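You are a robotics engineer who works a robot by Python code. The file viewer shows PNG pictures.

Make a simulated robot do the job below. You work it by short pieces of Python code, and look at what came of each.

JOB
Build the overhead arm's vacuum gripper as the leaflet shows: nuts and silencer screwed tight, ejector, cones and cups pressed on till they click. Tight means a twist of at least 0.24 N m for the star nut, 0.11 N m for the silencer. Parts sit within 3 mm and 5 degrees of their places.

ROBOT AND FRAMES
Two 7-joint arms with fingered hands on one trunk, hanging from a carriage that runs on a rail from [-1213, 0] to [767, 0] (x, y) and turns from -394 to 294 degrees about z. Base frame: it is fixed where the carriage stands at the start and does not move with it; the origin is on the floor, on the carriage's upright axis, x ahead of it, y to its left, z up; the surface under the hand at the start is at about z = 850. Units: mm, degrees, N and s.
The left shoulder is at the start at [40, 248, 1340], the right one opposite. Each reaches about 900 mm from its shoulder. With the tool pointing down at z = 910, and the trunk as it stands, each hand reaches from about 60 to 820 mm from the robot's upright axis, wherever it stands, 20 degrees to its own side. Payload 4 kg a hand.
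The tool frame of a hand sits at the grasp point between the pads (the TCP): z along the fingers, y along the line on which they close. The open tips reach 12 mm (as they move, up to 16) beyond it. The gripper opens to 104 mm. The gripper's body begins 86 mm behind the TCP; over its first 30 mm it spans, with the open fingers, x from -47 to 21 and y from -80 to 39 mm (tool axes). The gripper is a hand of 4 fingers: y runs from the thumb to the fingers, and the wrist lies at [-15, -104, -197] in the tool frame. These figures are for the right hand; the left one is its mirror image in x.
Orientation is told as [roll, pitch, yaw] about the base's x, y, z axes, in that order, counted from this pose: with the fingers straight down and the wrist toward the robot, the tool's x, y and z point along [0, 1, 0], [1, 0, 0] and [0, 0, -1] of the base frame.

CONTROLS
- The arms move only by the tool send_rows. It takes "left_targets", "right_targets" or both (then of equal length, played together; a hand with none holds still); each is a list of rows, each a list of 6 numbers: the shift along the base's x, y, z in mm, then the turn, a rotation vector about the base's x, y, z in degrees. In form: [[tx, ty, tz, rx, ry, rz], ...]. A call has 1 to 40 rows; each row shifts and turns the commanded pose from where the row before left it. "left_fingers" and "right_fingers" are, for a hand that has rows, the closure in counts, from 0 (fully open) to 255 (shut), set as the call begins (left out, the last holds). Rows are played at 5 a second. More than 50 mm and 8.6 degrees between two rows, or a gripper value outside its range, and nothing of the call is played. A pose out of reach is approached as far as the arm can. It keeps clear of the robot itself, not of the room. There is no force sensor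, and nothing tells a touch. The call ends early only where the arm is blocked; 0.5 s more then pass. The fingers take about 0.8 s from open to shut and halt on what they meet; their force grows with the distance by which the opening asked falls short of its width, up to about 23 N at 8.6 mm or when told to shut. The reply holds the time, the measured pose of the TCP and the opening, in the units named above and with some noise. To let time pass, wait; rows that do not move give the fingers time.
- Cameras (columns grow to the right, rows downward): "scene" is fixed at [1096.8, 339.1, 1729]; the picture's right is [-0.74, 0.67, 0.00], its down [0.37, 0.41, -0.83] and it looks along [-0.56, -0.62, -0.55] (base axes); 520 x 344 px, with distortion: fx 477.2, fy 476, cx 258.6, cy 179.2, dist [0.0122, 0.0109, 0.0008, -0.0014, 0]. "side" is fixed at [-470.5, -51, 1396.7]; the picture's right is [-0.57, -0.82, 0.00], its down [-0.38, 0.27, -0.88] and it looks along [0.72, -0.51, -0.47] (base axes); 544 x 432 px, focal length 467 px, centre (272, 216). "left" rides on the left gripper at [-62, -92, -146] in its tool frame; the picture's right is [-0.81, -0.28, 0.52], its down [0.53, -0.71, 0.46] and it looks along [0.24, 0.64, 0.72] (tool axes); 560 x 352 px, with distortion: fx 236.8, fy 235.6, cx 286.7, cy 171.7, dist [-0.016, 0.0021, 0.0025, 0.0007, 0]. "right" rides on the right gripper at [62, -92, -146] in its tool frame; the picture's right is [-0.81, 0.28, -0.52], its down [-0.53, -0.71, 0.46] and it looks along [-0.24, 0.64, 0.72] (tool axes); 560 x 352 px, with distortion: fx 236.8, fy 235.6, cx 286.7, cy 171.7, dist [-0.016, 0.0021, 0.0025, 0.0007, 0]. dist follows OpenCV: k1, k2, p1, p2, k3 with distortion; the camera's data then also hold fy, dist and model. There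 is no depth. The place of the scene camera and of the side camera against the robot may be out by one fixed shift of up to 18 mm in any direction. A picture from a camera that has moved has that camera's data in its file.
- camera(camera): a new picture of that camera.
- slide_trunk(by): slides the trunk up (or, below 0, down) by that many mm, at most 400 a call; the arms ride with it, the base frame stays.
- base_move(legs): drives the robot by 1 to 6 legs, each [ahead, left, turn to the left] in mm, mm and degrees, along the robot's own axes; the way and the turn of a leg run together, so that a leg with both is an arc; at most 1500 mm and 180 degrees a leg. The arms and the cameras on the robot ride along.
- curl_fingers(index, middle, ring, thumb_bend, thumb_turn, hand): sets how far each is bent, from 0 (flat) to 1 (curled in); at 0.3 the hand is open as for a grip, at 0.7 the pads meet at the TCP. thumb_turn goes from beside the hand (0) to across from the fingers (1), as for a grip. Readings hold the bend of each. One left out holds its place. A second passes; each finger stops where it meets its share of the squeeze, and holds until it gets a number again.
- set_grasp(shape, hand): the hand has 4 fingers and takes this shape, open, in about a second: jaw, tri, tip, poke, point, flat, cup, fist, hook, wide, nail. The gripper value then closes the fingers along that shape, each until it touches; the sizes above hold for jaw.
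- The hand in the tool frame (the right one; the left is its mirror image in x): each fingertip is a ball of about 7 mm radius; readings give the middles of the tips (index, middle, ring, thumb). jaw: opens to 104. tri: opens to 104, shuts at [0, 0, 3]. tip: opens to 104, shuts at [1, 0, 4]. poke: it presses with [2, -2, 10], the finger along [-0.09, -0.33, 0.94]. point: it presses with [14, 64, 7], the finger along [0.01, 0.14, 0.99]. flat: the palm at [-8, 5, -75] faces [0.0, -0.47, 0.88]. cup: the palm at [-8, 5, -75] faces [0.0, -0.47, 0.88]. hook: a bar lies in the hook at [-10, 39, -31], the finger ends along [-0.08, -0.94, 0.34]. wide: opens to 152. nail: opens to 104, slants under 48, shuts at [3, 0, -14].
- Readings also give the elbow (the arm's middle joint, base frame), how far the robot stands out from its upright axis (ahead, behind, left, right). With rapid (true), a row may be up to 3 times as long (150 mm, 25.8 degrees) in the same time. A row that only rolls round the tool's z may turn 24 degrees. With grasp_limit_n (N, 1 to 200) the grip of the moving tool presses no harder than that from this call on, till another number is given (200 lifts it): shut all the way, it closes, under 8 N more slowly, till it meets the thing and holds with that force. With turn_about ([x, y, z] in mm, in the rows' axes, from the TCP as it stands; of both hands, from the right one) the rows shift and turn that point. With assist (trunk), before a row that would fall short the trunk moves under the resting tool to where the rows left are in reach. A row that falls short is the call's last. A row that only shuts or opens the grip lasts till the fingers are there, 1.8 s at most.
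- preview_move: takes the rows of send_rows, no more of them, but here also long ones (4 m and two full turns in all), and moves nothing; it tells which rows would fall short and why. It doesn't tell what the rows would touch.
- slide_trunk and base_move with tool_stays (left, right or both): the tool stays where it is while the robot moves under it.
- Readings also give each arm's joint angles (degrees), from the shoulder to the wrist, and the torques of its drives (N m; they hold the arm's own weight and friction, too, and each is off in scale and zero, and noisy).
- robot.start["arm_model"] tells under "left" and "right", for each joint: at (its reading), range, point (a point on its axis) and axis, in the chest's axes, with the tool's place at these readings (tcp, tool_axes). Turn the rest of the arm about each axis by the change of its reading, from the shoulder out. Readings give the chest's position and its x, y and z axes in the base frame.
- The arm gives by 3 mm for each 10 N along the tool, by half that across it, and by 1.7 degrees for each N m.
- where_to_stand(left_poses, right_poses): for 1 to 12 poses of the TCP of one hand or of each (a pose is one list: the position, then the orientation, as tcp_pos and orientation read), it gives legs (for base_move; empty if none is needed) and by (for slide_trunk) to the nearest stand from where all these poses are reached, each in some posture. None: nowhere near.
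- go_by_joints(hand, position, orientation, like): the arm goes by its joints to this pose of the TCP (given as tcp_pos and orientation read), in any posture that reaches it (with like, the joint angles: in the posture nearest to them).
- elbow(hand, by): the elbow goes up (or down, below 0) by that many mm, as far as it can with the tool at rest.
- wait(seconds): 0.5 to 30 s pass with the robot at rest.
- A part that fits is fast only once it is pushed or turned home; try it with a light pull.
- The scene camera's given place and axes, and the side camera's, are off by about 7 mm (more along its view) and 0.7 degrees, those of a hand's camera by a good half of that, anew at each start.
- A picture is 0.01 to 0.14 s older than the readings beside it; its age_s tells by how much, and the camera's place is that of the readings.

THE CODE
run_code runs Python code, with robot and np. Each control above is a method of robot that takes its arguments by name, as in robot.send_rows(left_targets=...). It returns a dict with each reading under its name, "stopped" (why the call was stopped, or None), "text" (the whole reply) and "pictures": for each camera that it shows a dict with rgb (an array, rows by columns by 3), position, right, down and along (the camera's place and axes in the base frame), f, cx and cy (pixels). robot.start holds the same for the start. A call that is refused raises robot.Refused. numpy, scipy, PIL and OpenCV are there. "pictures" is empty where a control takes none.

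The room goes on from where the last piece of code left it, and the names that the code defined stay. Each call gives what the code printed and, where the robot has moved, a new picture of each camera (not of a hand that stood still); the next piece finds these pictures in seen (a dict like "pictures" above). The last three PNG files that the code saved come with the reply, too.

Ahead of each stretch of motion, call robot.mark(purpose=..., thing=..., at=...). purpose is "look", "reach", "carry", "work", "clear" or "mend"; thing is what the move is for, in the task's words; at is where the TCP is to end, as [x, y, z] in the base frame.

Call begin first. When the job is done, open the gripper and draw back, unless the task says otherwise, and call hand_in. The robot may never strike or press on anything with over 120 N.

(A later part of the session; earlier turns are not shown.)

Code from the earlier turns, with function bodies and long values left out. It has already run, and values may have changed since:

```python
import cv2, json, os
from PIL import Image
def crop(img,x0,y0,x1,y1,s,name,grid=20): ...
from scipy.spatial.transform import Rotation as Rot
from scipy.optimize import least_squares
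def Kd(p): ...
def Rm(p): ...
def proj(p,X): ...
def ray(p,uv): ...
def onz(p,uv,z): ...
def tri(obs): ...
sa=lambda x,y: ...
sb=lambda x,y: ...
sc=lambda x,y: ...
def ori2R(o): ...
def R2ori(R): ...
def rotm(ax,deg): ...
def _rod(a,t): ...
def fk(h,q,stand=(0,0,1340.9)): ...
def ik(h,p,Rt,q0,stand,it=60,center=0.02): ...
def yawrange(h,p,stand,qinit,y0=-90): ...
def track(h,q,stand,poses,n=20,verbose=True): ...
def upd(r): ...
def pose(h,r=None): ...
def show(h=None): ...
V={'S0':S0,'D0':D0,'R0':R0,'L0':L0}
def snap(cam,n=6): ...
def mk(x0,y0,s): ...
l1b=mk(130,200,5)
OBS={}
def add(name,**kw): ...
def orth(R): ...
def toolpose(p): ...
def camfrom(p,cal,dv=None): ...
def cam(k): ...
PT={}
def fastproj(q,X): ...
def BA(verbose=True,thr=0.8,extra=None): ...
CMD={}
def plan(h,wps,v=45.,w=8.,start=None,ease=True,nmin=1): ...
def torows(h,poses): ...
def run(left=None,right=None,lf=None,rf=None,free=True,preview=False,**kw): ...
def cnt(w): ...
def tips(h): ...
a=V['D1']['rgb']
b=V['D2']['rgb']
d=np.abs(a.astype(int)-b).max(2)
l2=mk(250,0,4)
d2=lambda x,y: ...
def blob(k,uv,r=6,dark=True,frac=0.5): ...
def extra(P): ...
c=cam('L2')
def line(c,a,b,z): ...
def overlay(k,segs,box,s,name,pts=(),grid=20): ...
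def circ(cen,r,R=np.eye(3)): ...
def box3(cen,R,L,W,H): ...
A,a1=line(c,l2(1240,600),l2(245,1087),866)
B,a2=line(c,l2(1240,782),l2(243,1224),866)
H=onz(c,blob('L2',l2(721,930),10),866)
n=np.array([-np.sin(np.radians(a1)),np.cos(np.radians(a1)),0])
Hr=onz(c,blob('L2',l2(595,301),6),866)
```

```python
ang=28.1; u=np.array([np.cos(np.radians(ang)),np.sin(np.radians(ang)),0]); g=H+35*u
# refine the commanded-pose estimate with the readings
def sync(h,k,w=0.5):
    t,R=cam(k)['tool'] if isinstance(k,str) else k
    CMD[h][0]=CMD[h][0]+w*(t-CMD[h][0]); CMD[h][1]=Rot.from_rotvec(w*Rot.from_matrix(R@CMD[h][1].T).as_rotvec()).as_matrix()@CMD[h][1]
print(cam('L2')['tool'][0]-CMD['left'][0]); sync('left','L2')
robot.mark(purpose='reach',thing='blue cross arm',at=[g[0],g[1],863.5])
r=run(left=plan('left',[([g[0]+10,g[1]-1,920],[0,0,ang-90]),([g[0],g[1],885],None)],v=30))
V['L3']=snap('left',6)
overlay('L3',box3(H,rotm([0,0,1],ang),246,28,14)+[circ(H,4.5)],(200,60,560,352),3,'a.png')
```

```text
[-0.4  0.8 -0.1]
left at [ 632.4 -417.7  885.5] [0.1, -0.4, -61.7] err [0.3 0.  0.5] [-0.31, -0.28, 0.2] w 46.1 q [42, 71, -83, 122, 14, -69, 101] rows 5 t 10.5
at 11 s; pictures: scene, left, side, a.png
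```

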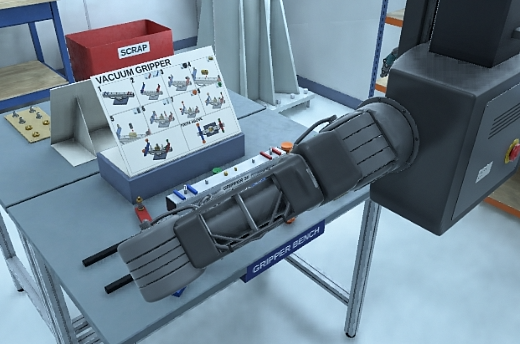

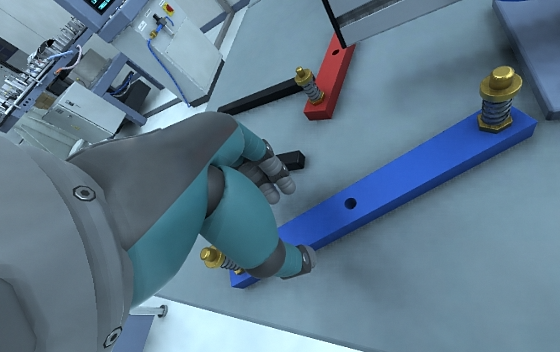

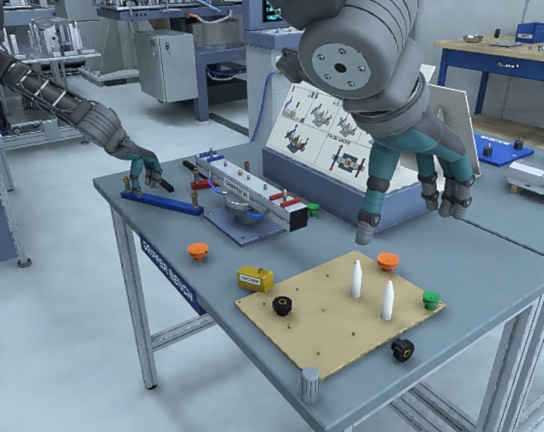

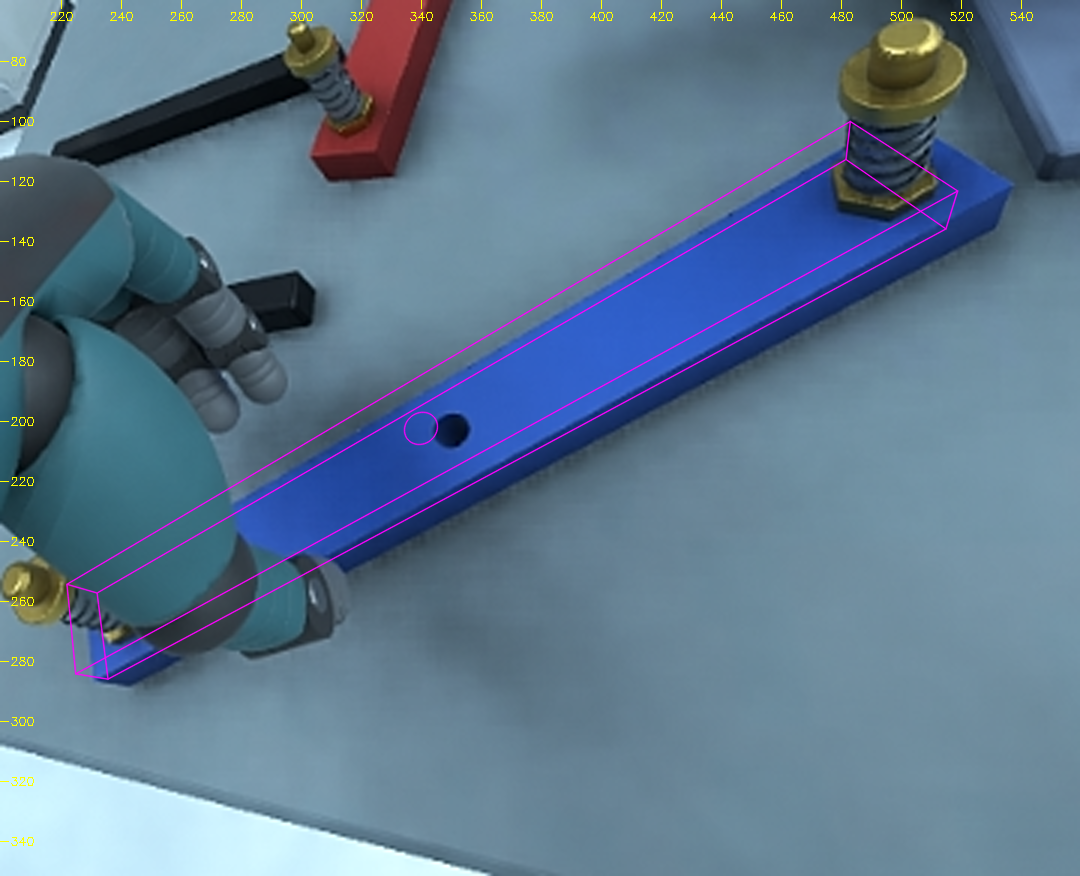

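```python
l3=mk(200,60,3)
print(blob('L3',l3(451,430),9))
import time
for i in range(3):
    time.sleep(0.5); q=snap('left',2); print(blob(q,l3(451,430),9))
c=cam('L3')
H=onz(c,blob('L3',l3(451,430),9),865.5); print(H)
A,a1=line(c,l3(843,152),l3(235,505),865.5); B,a2=line(c,l3(1012,187),l3(330,556),865.5); n=np.array([-np.sin(np.radians(a1)),np.cos(np.radians(a1)),0])
print(a1,a2,(A-H)@n,(B-H)@n)
print(onz(c,l3(1012,187),865.5), proj(c,PT['redhole']), blob('L3',(335,52),5), proj(c,PT['rednip1']), l3(298,27))
overlay('L3',box3(H,rotm([0,0,1],(a1+a2)/2),246,28,14)+[circ(H,4.5)],(200,0,560,352),3,'a.png',pts=[PT[k] for k in('redhole','rednip1','redC2b','capBF2')])
```

```text
(np.float64(350.07106641176955), np.float64(203.10514504197488))
(np.float64(350.06601619883276), np.float64(203.12033985786317))
(np.float64(350.0690229838049), np.float64(203.10424505152952))
(np.float64(350.0639236001265), np.float64(203.11894969946212))
[ 593.1 -433.2  865.5]
28.016468874901857 28.1420695003422 -13.113864499800323 13.717037418756325
[ 478.  -478.9  865.5] [[335.6  51.5]] (np.float64(335.23680183626624), np.float64(51.83435348125477)) [[299.1  68.4]] (298.8333333333333, 68.5)
at 11 s; pictures: a.png
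```

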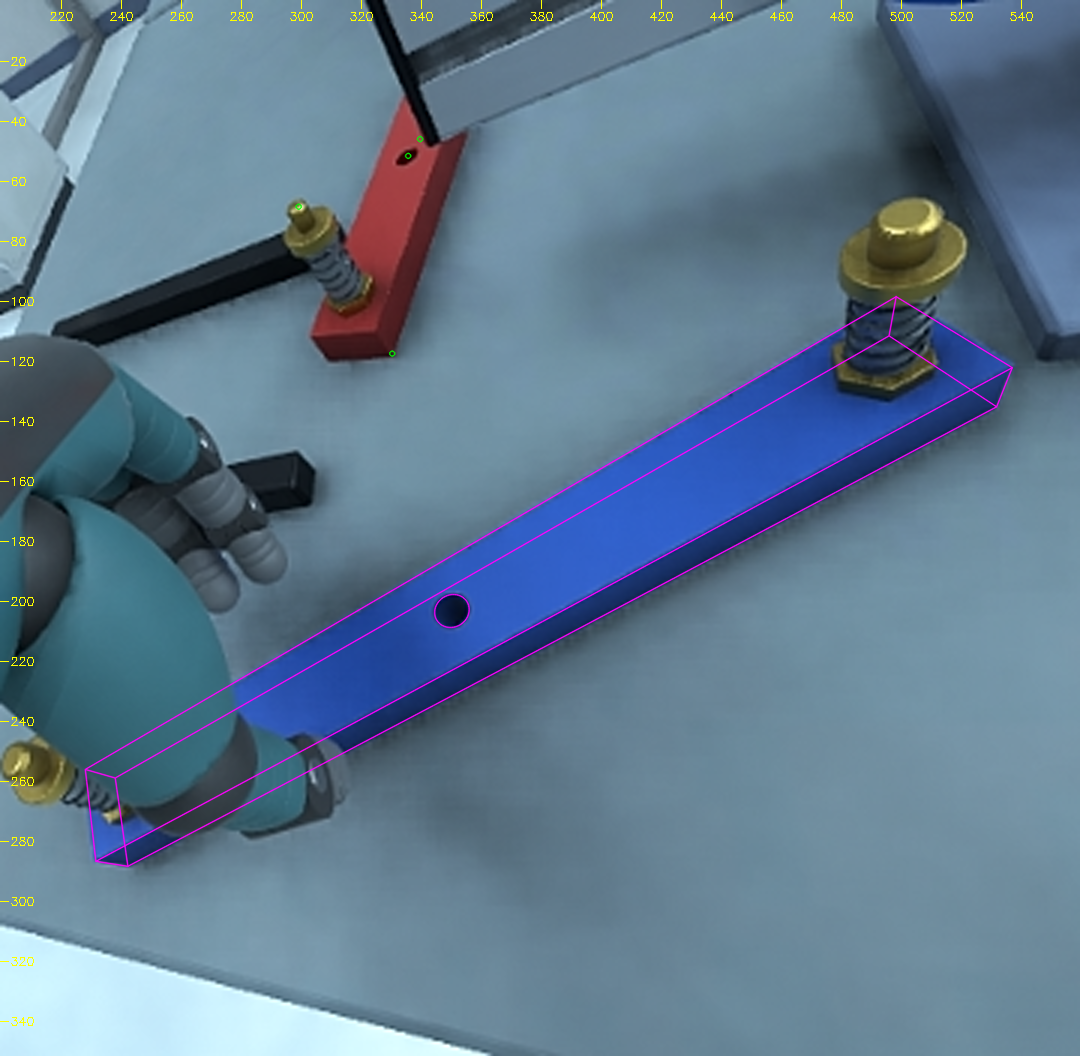

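```python
add('redhole',L3=blob('L3',(335,52),5)); add('rednip1',L3=l3(298,27))
sync('left','L3',0.33)
ang=28.1; u=np.array([np.cos(np.radians(ang)),np.sin(np.radians(ang)),0]); g=H+35*u
robot.mark(purpose='reach',thing='blue cross arm',at=[g[0],g[1],863.5])
r=run(left=plan('left',[([g[0],g[1],875],None),([g[0],g[1],863.5],None)],v=12,ease=False))
print(r['left_fingertips'],r['left_joint torques'])
V['L4']=snap('left',3)
r=run(left=[tuple(CMD['left'])],lf=255)
print(r['left_fingertips'],r['left_joint torques'])
V['L5']=snap('left',3)
print(onz(cam('L4'),blob('L4',proj(cam('L4'),H)[0],10),865.5),onz(cam('L5'),blob('L5',proj(cam('L5'),H)[0],10),865.5))
robot.mark(purpose='carry',thing='blue cross arm',at=[g[0],g[1],900])
r=run(left=plan('left',[([g[0]+5,g[1]+5,900],None)],v=20))
print(r['left_fingertips'],r['left_joint torques'])
V['L6']=snap('left',6)
crop(V['L6']['rgb'],200,0,560,352,3,'a.png')
```

```text
left at [ 623.9 -417.1  863.9] [0.1, -0.4, -61.8] err [-0.1 -0.4  0.4] [-0.22, -0.21, 0.05] w 46.1 q [40, 68, -84, 119, 11, -68, 103] rows 3 t 11.6
[[-6.0, 30.3, 4.3], [11.4, 30.2, 4.3], [26.5, 30.1, 0.2], [0.3, -30.7, 2.9]] [9.39, 7.96, 7.29, 3.39, -0.45, -0.35, -0.05]
left at [ 623.9 -417.2  863.9] [0.0, -0.4, -61.9] err [-0.1 -0.5  0.4] [-0.26, -0.12, -0.05] w 20.0 q [40, 68, -84, 119, 11, -68, 103] rows 1 t 13.3
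[[-5.9, 17.0, 4.5], [12.0, 18.6, 3.9], [27.1, 17.8, -0.1], [-0.2, -20.2, 3.0]] [9.42, 8.54, 7.04, 3.65, -0.2, -0.45, 0.0]
[ 591.6 -433.1  865.5] [ 591.9 -431.3  865.5]
left at [ 628.6 -411.9  900.3] [0.0, 0.0, -61.6] err [-0.4 -0.2  0.3] [0.09, 0.07, 0.25] w 19.0 q [41, 72, -82, 125, 15, -70, 100] rows 4 t 14.7
[[-4.9, 18.5, 3.9], [11.9, 17.1, 2.9], [26.8, 16.4, -0.2], [-2.4, -18.7, 3.9]] [9.78, 7.67, 8.5, 3.25, -0.95, -0.18, 0.1]
at 15 s; pictures: scene, left, side, a.png
```

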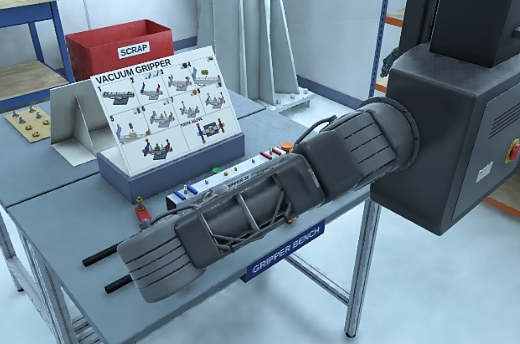

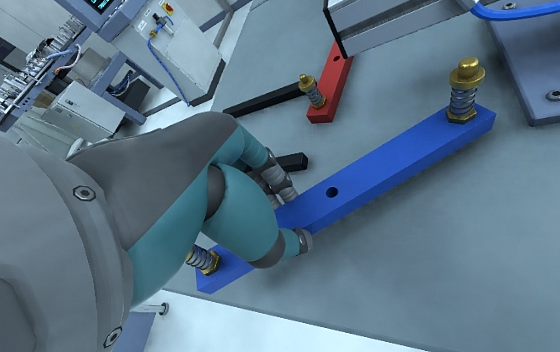

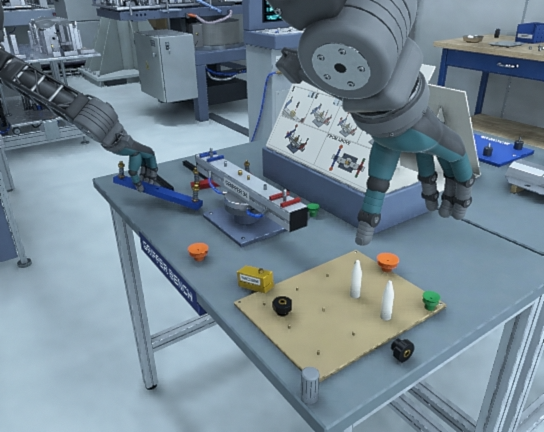

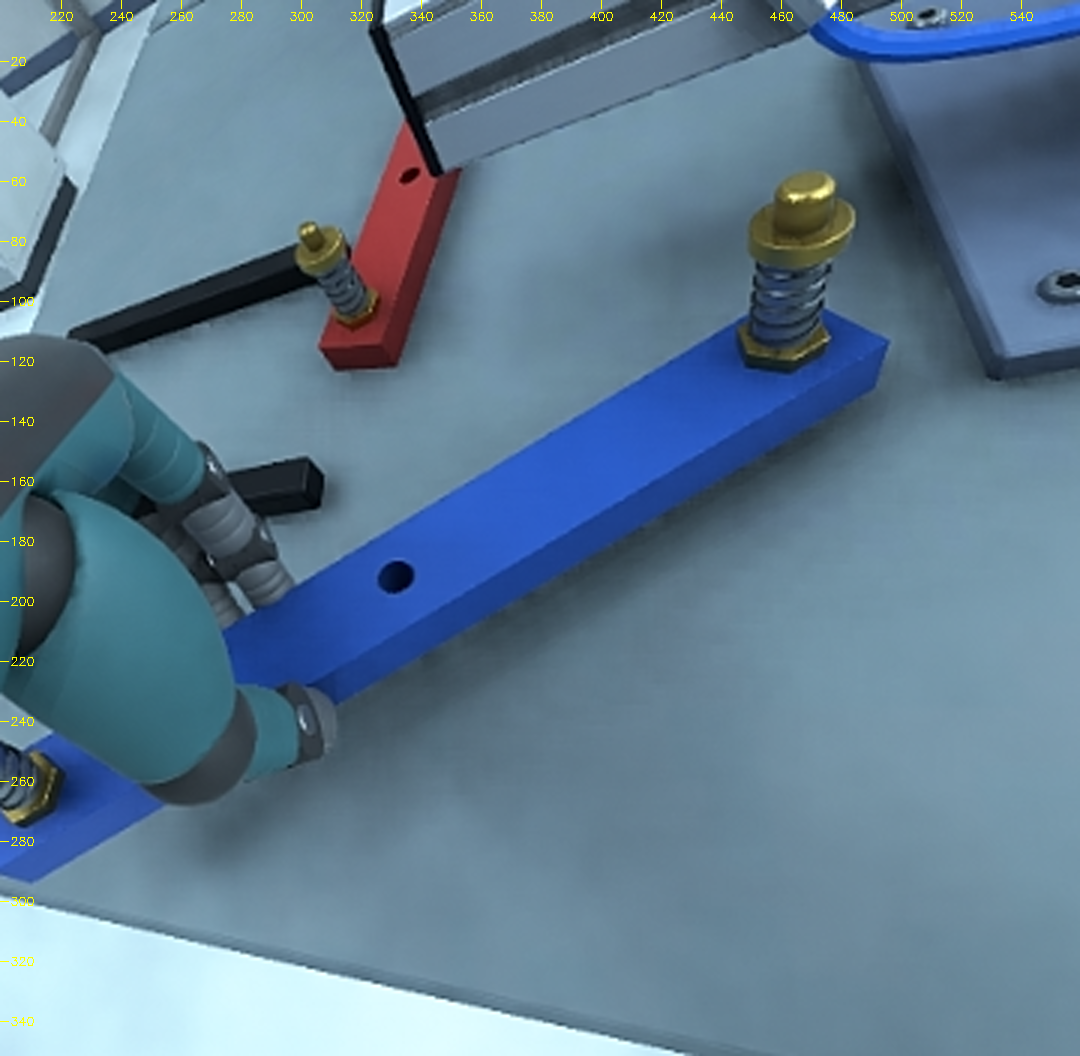

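```python
def fitpose(obs,t0,R0_,prior=None):
    "obs: (cam, model point, uv)"
    def res(x):
        R=Rot.from_rotvec(x[3:]).as_matrix()@R0_
        e=[fastproj(c,x[:3]+R@np.array(m,float))[0]-np.array(uv) for c,m,uv in obs]
        return np.concatenate(e+([prior(x[:3],R)] if prior else []))
    s=least_squares(res,np.r_[t0,0,0,0]); return s.x[:3],Rot.from_rotvec(s.x[3:]).as_matrix()@R0_,s.fun
V['D3']=snap('side',6)
c=cam('L6')
obs=[(c,[0,0,0],blob('L6',l3(396,577),9)),(c,[-123,14,0],l3(889,341)),(c,[-123,14,-14],l3(877,386)),(c,[-109,0,44],l3(806,184)),(c,[123,14,-14],l3(30,881))]
t,R,f=fitpose(obs,H+[0,0,25],rotm([0,0,1],28)); print(t,Rot.from_matrix(R).as_euler('xyz',degrees=True),f, t+R@[-123,0,-14])
overlay('L6',box3(t,R,246,28,14)+[circ(t,4.5,R)],(180,0,560,352),3,'a.png')
overlay('D3',box3(t,R,246,28,14)+[circ(t,4.5,R)],(100,130,230,230),8,'b.png')
crop(V['L5']['rgb'],180,0,560,352,3,'c.png')
```

```text
[ 602.  -393.6  877.2] [ 5.6 -9.5 35.1] [ 2.5  1.2  0.8 -1.3  1.2 -4.4 -1.6  4.6 -2.7 -1. ] [ 503.9 -460.9  843.1]
at 15 s; pictures: a.png, b.png, c.png
```

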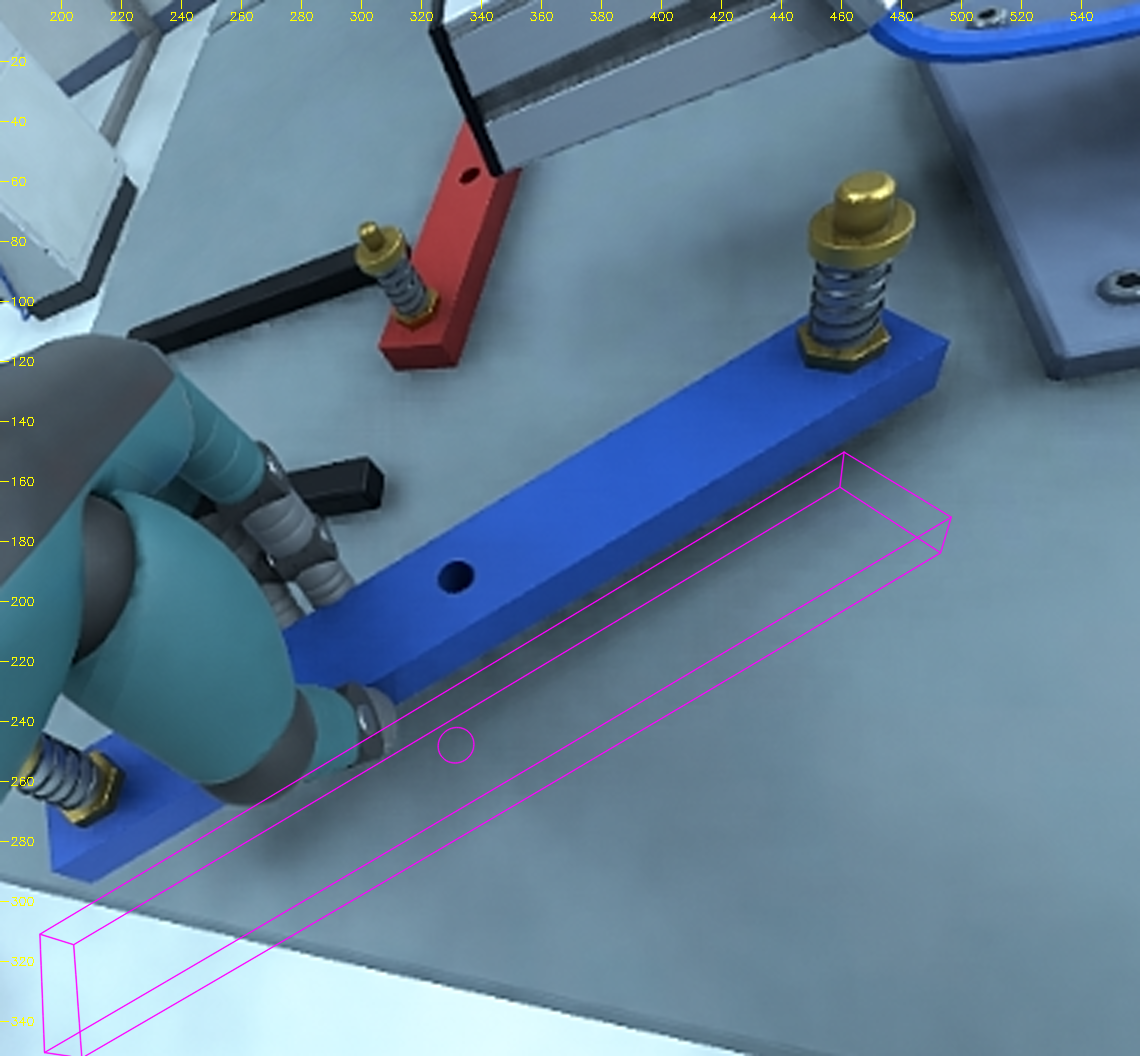

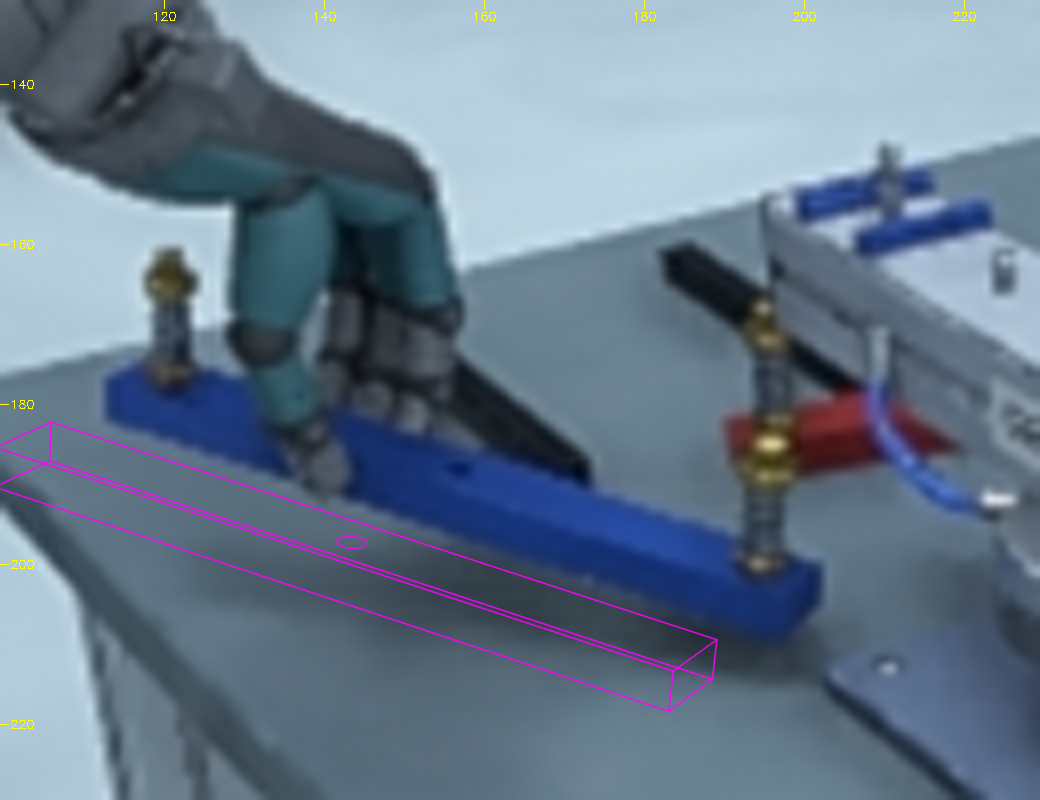

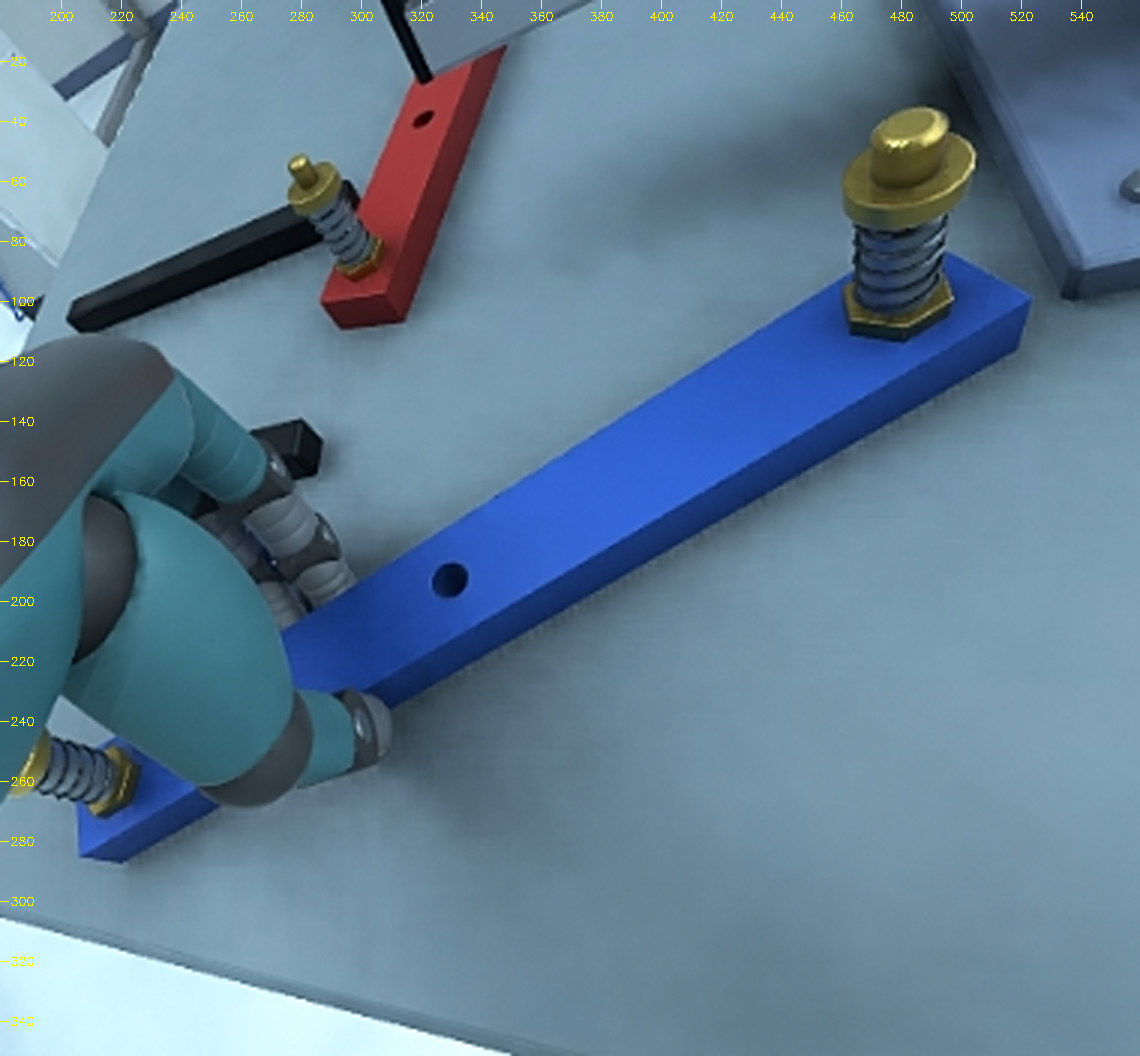

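```python
m=mk(200,0,3); md=mk(100,130,8); d=cam('D3')
obs=[(c,[0,0,0],blob('L6',m(396,577),9)),(c,[-123,14,0],m(889,341)),(c,[-123,14,-14],m(877,386)),(c,[-109,0,44],m(806,184)),(c,[123,14,-14],m(30,881)),(c,[123,14,0],mk(180,0,3)(51,870)),
(d,[0,0,0],md(460,467)),(d,[109,0,44],md(170,252))]
t,R,f=fitpose(obs,H+[0,0,25],rotm([0,0,1],28)); print(t,Rot.from_matrix(R).as_euler('xyz',degrees=True),f, t+R@[-123,0,-14])
overlay('L6',box3(t,R,246,28,14)+[circ(t,4.5,R)],(180,0,560,352),3,'a.png')
tt,Rt=cam('L6')['tool']; print(Rt.T@(t-tt))
```

```text
[ 598.  -431.3  893.7] [ 3.2 -9.  34.1] [-0.5 -0.1  0.   0.6 -0.1  0.   0.1 -0.5 -0.4  0.3  0.6 -0.   0.2  0.4  0.6  0.1] [ 498.8 -497.5  860.7]
[-36.5   1.8   5.7]
at 15 s; pictures: a.png
```

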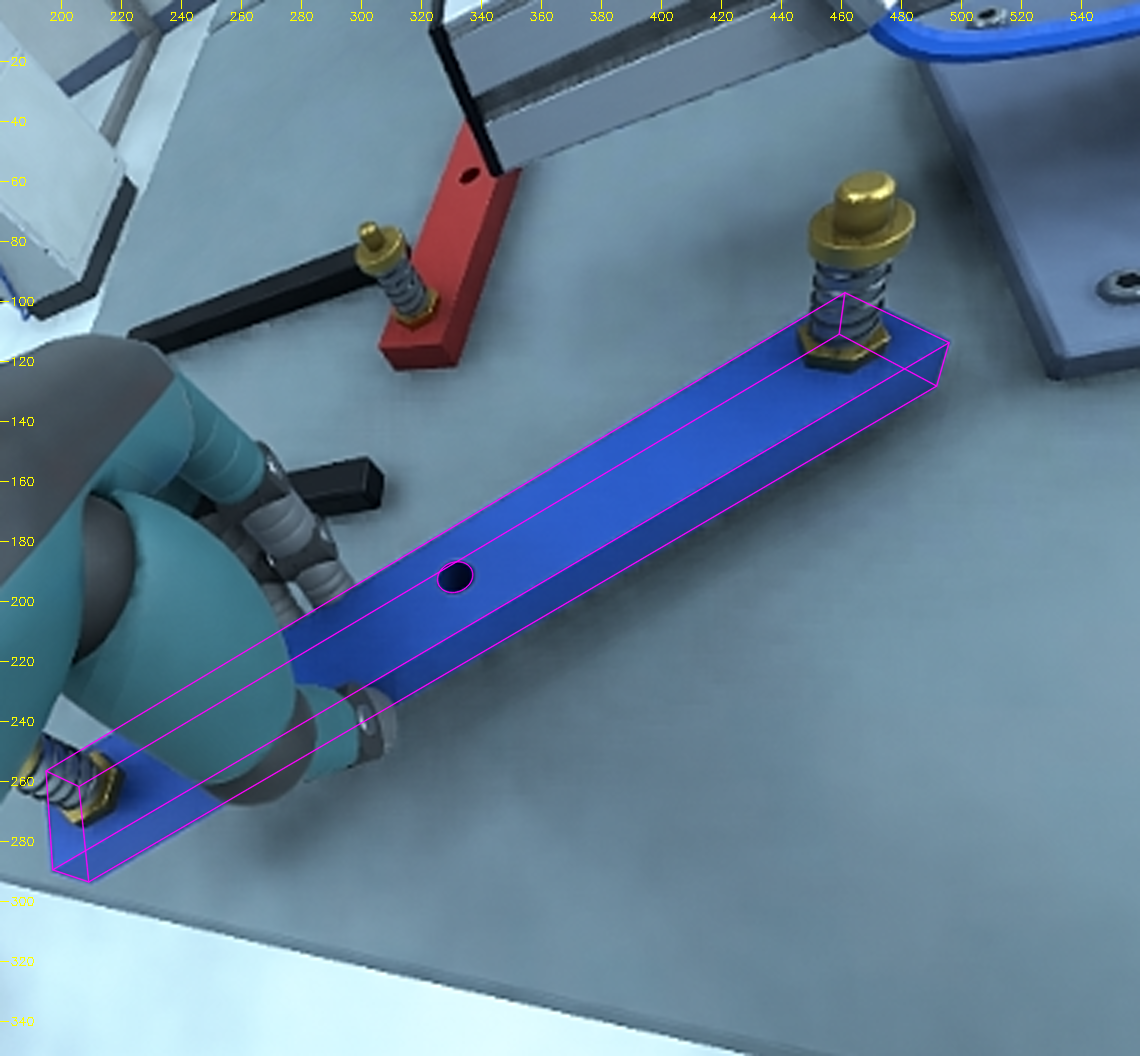

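```python
def rel(k,t,R):
    tt,Rt=cam(k)['tool']; return Rt.T@(t-tt),Rt.T@R
def toolfor(G,td,Rd):
    Rt=Rd@G[1].T; return np.array(td,float)-Rt@G[0],Rt
def objfrom(G,tool): return tool[0]+tool[1]@G[0],tool[1]@G[1]
G=rel('L6',t,R)
from scipy.ndimage import map_coordinates, gaussian_filter
def edgefit(views,model,t0,R0_,dof=(1,1,1,1,1,1),its=(5,3,2,1.5,1.5),score=None,prior=None,verbose=True,minsc=6):
    """model(cam position in object frame)-> list of polylines (object frame). Fits the pose to picture edges."""
    t,R=np.array(t0,float),R0_; dof=np.array(dof,bool)
    ims=[c['rgb'].astype(float) if score is None else score(c['rgb'].astype(float)) for c in views]
    ims=[im if im.ndim==3 else im[...,None] for im in ims]
    for rng in its:
        data=[]
        for c,im in zip(views,ims):
            for pl in model(R.T@(c['position']-t)):
                uv=fastproj(c,t+pl@R.T); tg=np.gradient(uv,axis=0); nr=np.c_[-tg[:,1],tg[:,0]]/(np.linalg.norm(tg,axis=1)[:,None]+1e-9)
                s=np.arange(-rng-1,rng+1.01,0.25); q=uv[:,None]+s[None,:,None]*nr[:,None]
                prof=np.stack([map_coordinates(im[...,k],[q[...,1],q[...,0]],order=1,mode='nearest') for k in range(im.shape[2])],-1)
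                gm=np.linalg.norm(prof[:,6:]-prof[:,:-6],axis=2); sm=s[3:-3]
                for i in range(len(uv)):
                    if not(1<uv[i,0]<im.shape[1]-2 and 1<uv[i,1]<im.shape[0]-2): continue
                    gi=gm[i]*np.exp(-0.5*(sm/(rng*1.5))**2); j=gi.argmax()
                    if gm[i,j]<minsc or j==0 or j==len(sm)-1: continue
                    lo,hi=max(0,j-4),min(len(sm),j+5); w=np.clip(gm[i,lo:hi]-0.6*gm[i,j],0,None)
                    data.append((id(c),pl[i],uv[i]+nr[i]*(w@sm[lo:hi])/w.sum(),nr[i]))
        grp=[(c,[np.array([d[k] for d in data if d[0]==id(c)]) for k in (1,2,3)]) for c in views if any(d[0]==id(c) for d in data)]
        def res(y):
            x=np.zeros(6);x[dof]=y; Rn=Rot.from_rotvec(np.radians(x[3:])).as_matrix()@R
            e=[((fastproj(c,t+x[:3]+M@Rn.T)-U)*N).sum(1) for c,(M,U,N) in grp]
            return np.concatenate(e+([prior(t+x[:3],Rn)] if prior else []))
        s_=least_squares(res,np.zeros(dof.sum()),loss='cauchy',f_scale=0.4); x=np.zeros(6);x[dof]=s_.x
        t=t+x[:3];R=Rot.from_rotvec(np.radians(x[3:])).as_matrix()@R
    if verbose: print('fit',np.round(t,2).tolist(),np.round(Rot.from_matrix(R).as_euler('xyz',degrees=True),1).tolist(),'n',len(data),'med',round(np.median(np.abs(s_.fun)),2),'sd',np.round(0.3*np.sqrt(np.diag(np.linalg.pinv(s_.jac.T@s_.jac))),2).tolist())
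    return t,R
def seg(a,b,step=3.):
    a,b=np.array(a,float),np.array(b,float); n=max(3,int(np.linalg.norm(b-a)/step)); return a+(b-a)*((np.arange(n)+0.5)/n)[:,None]
def boxedges(e,lo,hi,step=3.):
    "visible edges of a box seen from e"
    out=[]; B=np.array([lo,hi],float)
    for k in range(3):
        i,j=[a for a in range(3) if a!=k]
        for si in(0,1):
            for sj in(0,1):
                vi=(e[i]>B[1,i]) if si else (e[i]<B[0,i]); vj=(e[j]>B[1,j]) if sj else (e[j]<B[0,j])
                if vi or vj:
                    a=np.zeros(3);a[i]=B[si,i];a[j]=B[sj,j];b=a.copy();a[k]=B[0,k];b[k]=B[1,k]; out.append(seg(a,b,step))
    return out
def barmodel(L,W=27.5,T=14,hr=4.4): return lambda e:boxedges(e,[-L/2,-W/2,-T],[L/2,W/2,0],4)+[circ([0,0,0],hr)[::2]]
def showfit(k,model,t,R,box,s,name,extra=(),pts=()):
    c=cam(k); overlay(k,[t+pl@R.T for pl in model(R.T@(c['position']-t))]+list(extra),box,s,name,pts)
t,R=edgefit([cam('L6')],barmodel(246),t,R,its=(2,1.5,1.5)); G=rel('L6',t,R); print(G[0])
robot.mark(purpose='carry',thing='blue cross arm',at=[635,-400,950])
r=run(left=plan('left',[toolfor(G,[603,-420,945],rotm([0,0,1],25))],v=20,w=4))
print(r['left_fingertips'])
V['L7']=snap('left',6)
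t,R=edgefit([cam('L7')],barmodel(246),*objfrom(G,cam('L7')['tool'])); G2=rel('L7',t,R); print(G2[0],Rot.from_matrix(G2[1]@G[1].T).as_rotvec()*57.3)
showfit('L7',barmodel(246),t,R,(180,0,560,352),3,'a.png')
```

```text
fit [596.5, -429.83, 896.54] [3.8, -8.0, 33.7] n 191 med 0.17 sd [0.12, 0.11, 0.24, 0.16, 0.19, 0.08]
[-37.1  -0.2   2.8]
left at [ 638.9 -408.2  943.6] [-7.5, -4.7, -70.5] err [ 0.7 -0.3  0.7] [-0.1, -0.16, -0.16] w 19.1 q [40, 84, -80, 131, 10, -54, 101] rows 5 t 16.4
[[-5.1, 17.5, 4.3], [10.2, 17.3, 3.7], [28.3, 17.1, -0.9], [0.0, -20.1, 2.8]]
fit [603.71, -415.94, 944.65] [-0.6, -2.0, 25.8] n 104 med 0.41 sd [0.08, 0.12, 0.18, 0.43, 0.2, 0.08]
[-36.3  -3.8   3.4] [-0.4  2.1 -0.7]
at 16 s; pictures: scene, left, side, a.png
```

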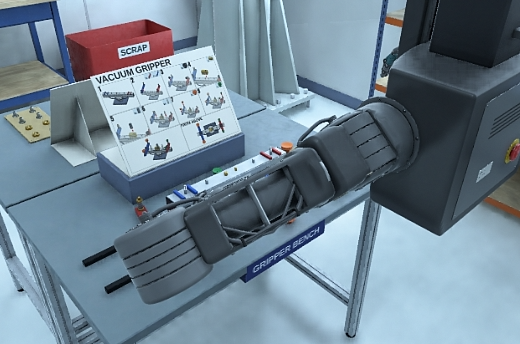

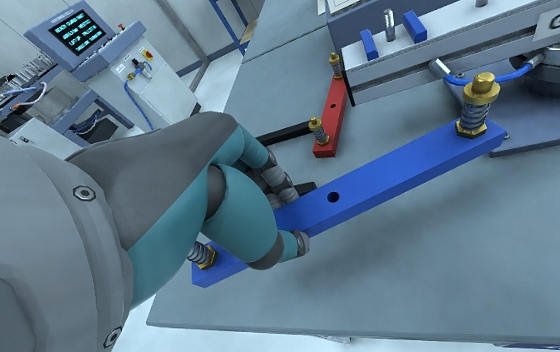

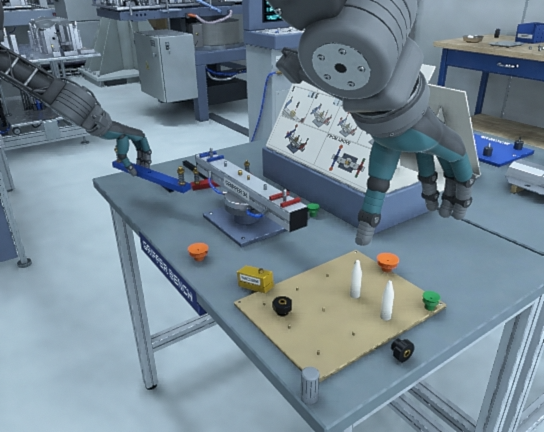

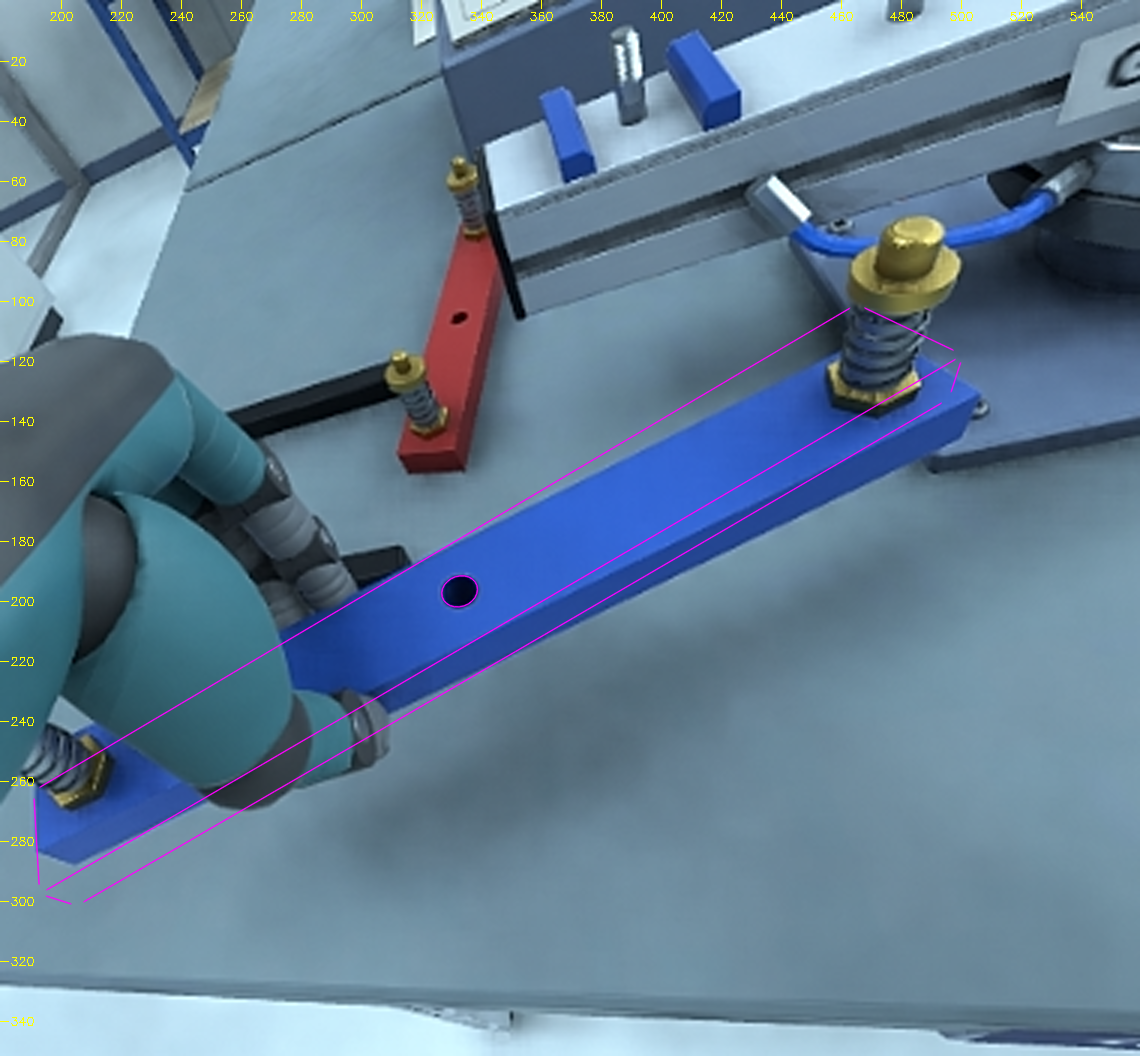

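```python
m=mk(180,0,3); c=cam('L7')
obs=[(c,[0,0,0],blob('L7',m(460,592),9)),(c,[-123,14,0],m(979,393)),(c,[-123,14,-14],m(964,436)),(c,[-109,0,44],m(913,229)),(c,[123,14,-14],m(76,864)),(c,[123,14,0],m(38,849))]
t,R,f=fitpose(obs,t,R); print(t,Rot.from_matrix(R).as_euler('xyz',degrees=True),f)
t,R=edgefit([c],barmodel(246),t,R,its=(2,1.5,1.5)); G2=rel('L7',t,R); print(G2[0],Rot.from_matrix(G2[1]@G[1].T).as_rotvec()*57.3)
showfit('L7',barmodel(246),t,R,(180,0,560,352),3,'a.png',pts=[PT[k] for k in ('studB_top','redhole','rednip1','rednip2','screw1')])
q=snap('left',3); print(np.abs(q['rgb'].astype(int)-V['L7']['rgb']).max())
```

```text
[ 604.6 -418.5  940.6] [-1.3 -3.4 21.6] [-0.  -0.2  0.4  0.5 -0.4  0.  -0.1 -0.4 -0.5 -0.2  0.6  0.3]
fit [603.83, -416.31, 943.85] [-0.5, -2.5, 21.1] n 186 med 0.1 sd [0.08, 0.1, 0.16, 0.16, 0.12, 0.06]
[-36.2  -3.4   4.2] [0.3 2.1 4. ]
11
at 16 s; pictures: a.png
```

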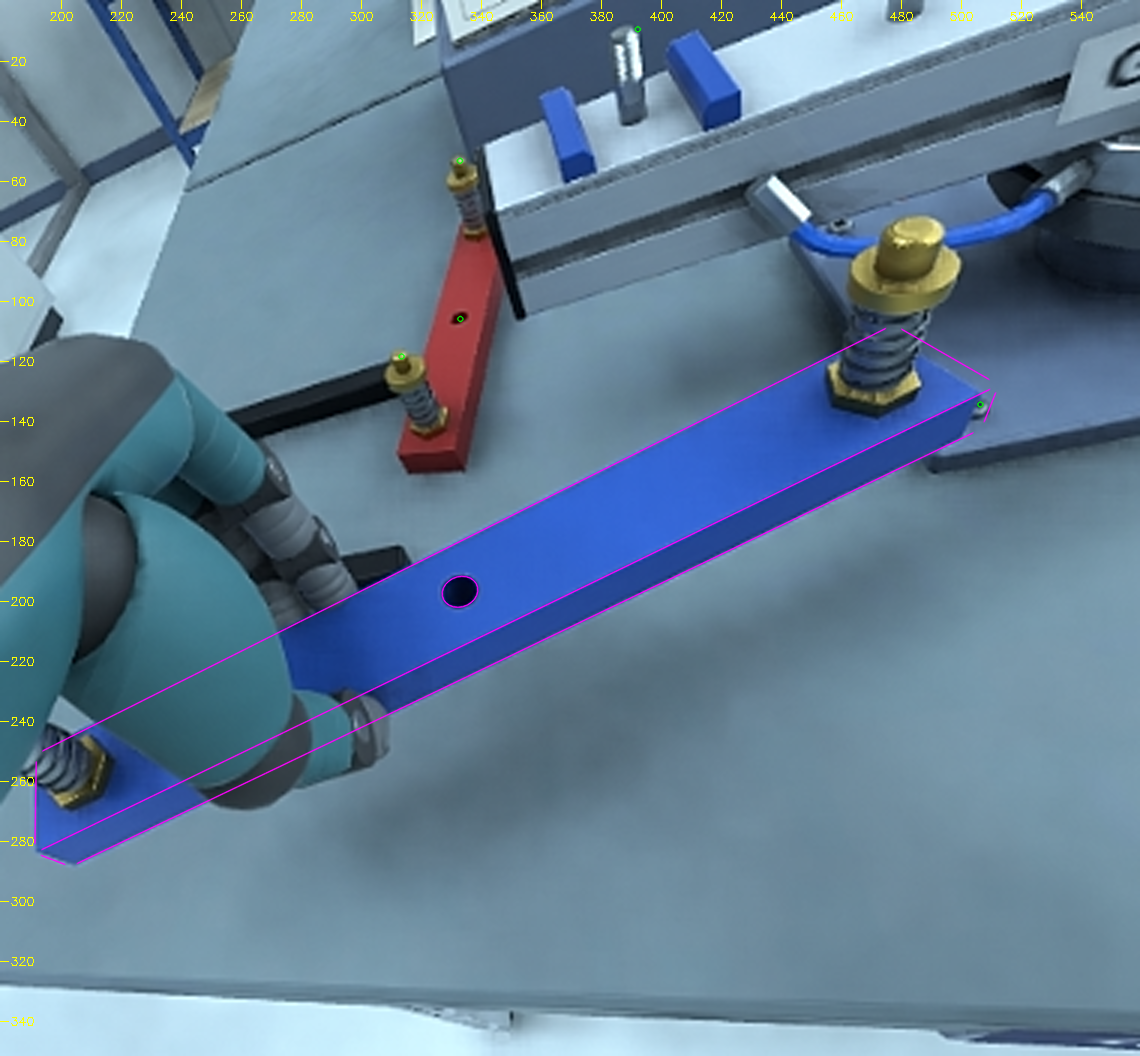

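```python
add('studB_top',L7=m(626,31)); add('redhole',L7=blob('L7',m(459,317),4)); add('rednip1',L7=m(401,354)); add('rednip2',L7=m(459,159))
OBS['capBF2']={'L2':l2(759,347),'L7':m(519,320),'L3':mk(200,0,3)(432,146),'L6':mk(200,0,3)(437,175)}
for k in ('redC1','redC2','capTF2'): OBS.pop(k)
add('redhole',L6=blob('L6',mk(200,0,3)(409,175),4),L5=blob('L5',m(423,119),4)); add('rednip1',L6=mk(200,0,3)(308,226),L5=m(299,159))
BA(extra=extra,verbose=False); print(PT['studB_top'],PT['redhole'],PT['studR_top'])
for k in ('L3','L4'): edgefit([cam(k)],barmodel(248,28),[593,-433,865],rotm([0,0,1],28.1),dof=(1,1,1,0,0,1),its=(3,2,1.5))
t,R=edgefit([cam('L7')],barmodel(248,28),t,R,its=(2,1.5,1.5)); G=rel('L7',t,R)
sB=PT['studB_top']
ps=plan('left',[toolfor(G,[600,-415,1000],rotm([0,0,1],12)),toolfor(G,[575,-470,1045],rotm([0,0,1],-25)),toolfor(G,[sB[0]+3,sB[1]+5,1040],rotm([0,0,1],-82)),toolfor(G,[sB[0],sB[1],1024],rotm([0,0,1],-90))],v=25,w=6)
print(len(ps)); r=run(left=ps,preview=True)
```

```text
cost 56.8 n 184
scene [-15.99, -0.7, -11.16, 0.78, 0.21, 0.59] sd [3.21, 3.8, 4.77, 0.19, 0.13, 0.16]
side [1.23, 2.73, -11.53, 0.32, -0.53, -0.07] sd [1.87, 1.86, 2.76, 0.12, 0.08, 0.13]
left [0.38, 0.07, -0.73, 0.08, 0.02, -0.18] sd [1.14, 0.99, 1.97, 0.11, 0.08, 0.13]
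right [-0.49, -0.72, -1.38, 0.05, 0.02, 0.47] sd [1.41, 1.12, 2.0, 0.13, 0.14, 0.14]
[ 531.  -559.2  993.9] [ 615.  -630.   865.3] [ 222.3 -560.2  993.9]
fit [592.43, -433.76, 865.52] [0.0, 0.0, 28.0] n 193 med 0.41 sd [0.08, 0.08, 0.14, 0.04]
fit [591.65, -434.18, 864.51] [0.0, 0.0, 28.0] n 201 med 0.41 sd [0.07, 0.09, 0.12, 0.04]
fit [603.32, -417.47, 942.18] [-0.1, -2.8, 21.2] n 184 med 0.1 sd [0.08, 0.09, 0.15, 0.15, 0.11, 0.05]
21
every row is in reach
left fingertips at the last pose, as now bent (base frame): [[510.0, -590.0, 1021.0], [510.0, -605.0, 1019.0], [510.0, -623.0, 1019.0], [547.0, -596.0, 1018.0]]
at 16 s; pictures: scene, side
```

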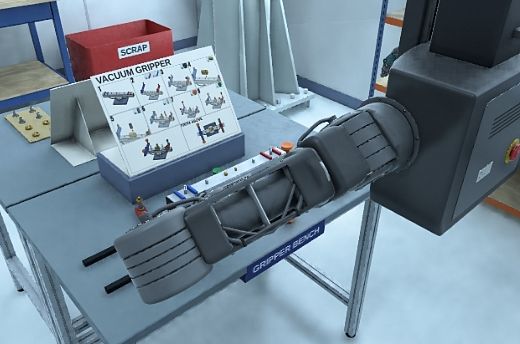

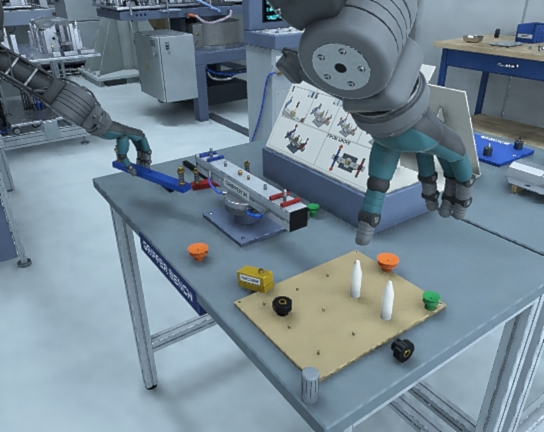

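```python
sync('left','L7',0.25)
ps=plan('left',[toolfor(G,[600,-415,1000],rotm([0,0,1],12)),toolfor(G,[575,-470,1045],rotm([0,0,1],-25)),toolfor(G,[sB[0],sB[1],1047],rotm([0,0,1],-90))],v=25,w=6)
robot.mark(purpose='carry',thing='blue cross arm',at=[531,-595,985])
r=run(left=ps); print(r['left_fingertips'])
V['L8']=snap('left',6); V['D4']=snap('side',6); V['S4']=snap('scene',6)
t,R=edgefit([cam('L8')],barmodel(248,28),*objfrom(G,cam('L8')['tool']),its=(8,6,4,3,2,1.5)); G2=rel('L8',t,R); print(G2[0],Rot.from_matrix(G2[1]@G[1].T).as_rotvec()*57.3)
showfit('L8',barmodel(248,28),t,R,(180,0,560,352),3,'a.png',extra=[circ(sB,4),circ(sB-[0,0,25],4)])
```

```text
left at [ 529.  -596.8 1045.8] [-10.2, -4.7, 178.8] err [ 1.2 -0.6 -0.3] [-0.16, 0.07, 0.22] w 20.0 q [69, 34, -66, 54, 112, -88, -74] rows 21 t 20.9
[[-6.7, 17.5, 2.8], [10.9, 16.8, 2.1], [28.0, 17.9, 1.0], [0.0, -20.1, 2.8]]
fit [534.03, -559.95, 1043.71] [-5.4, 1.9, -91.7] n 114 med 0.55 sd [0.13, 0.09, 0.2, 0.1, 0.52, 0.08]
[-35.9  -4.5   8.3] [-5.  -2.1  2.7]
at 21 s; pictures: scene, left, side, a.png
```

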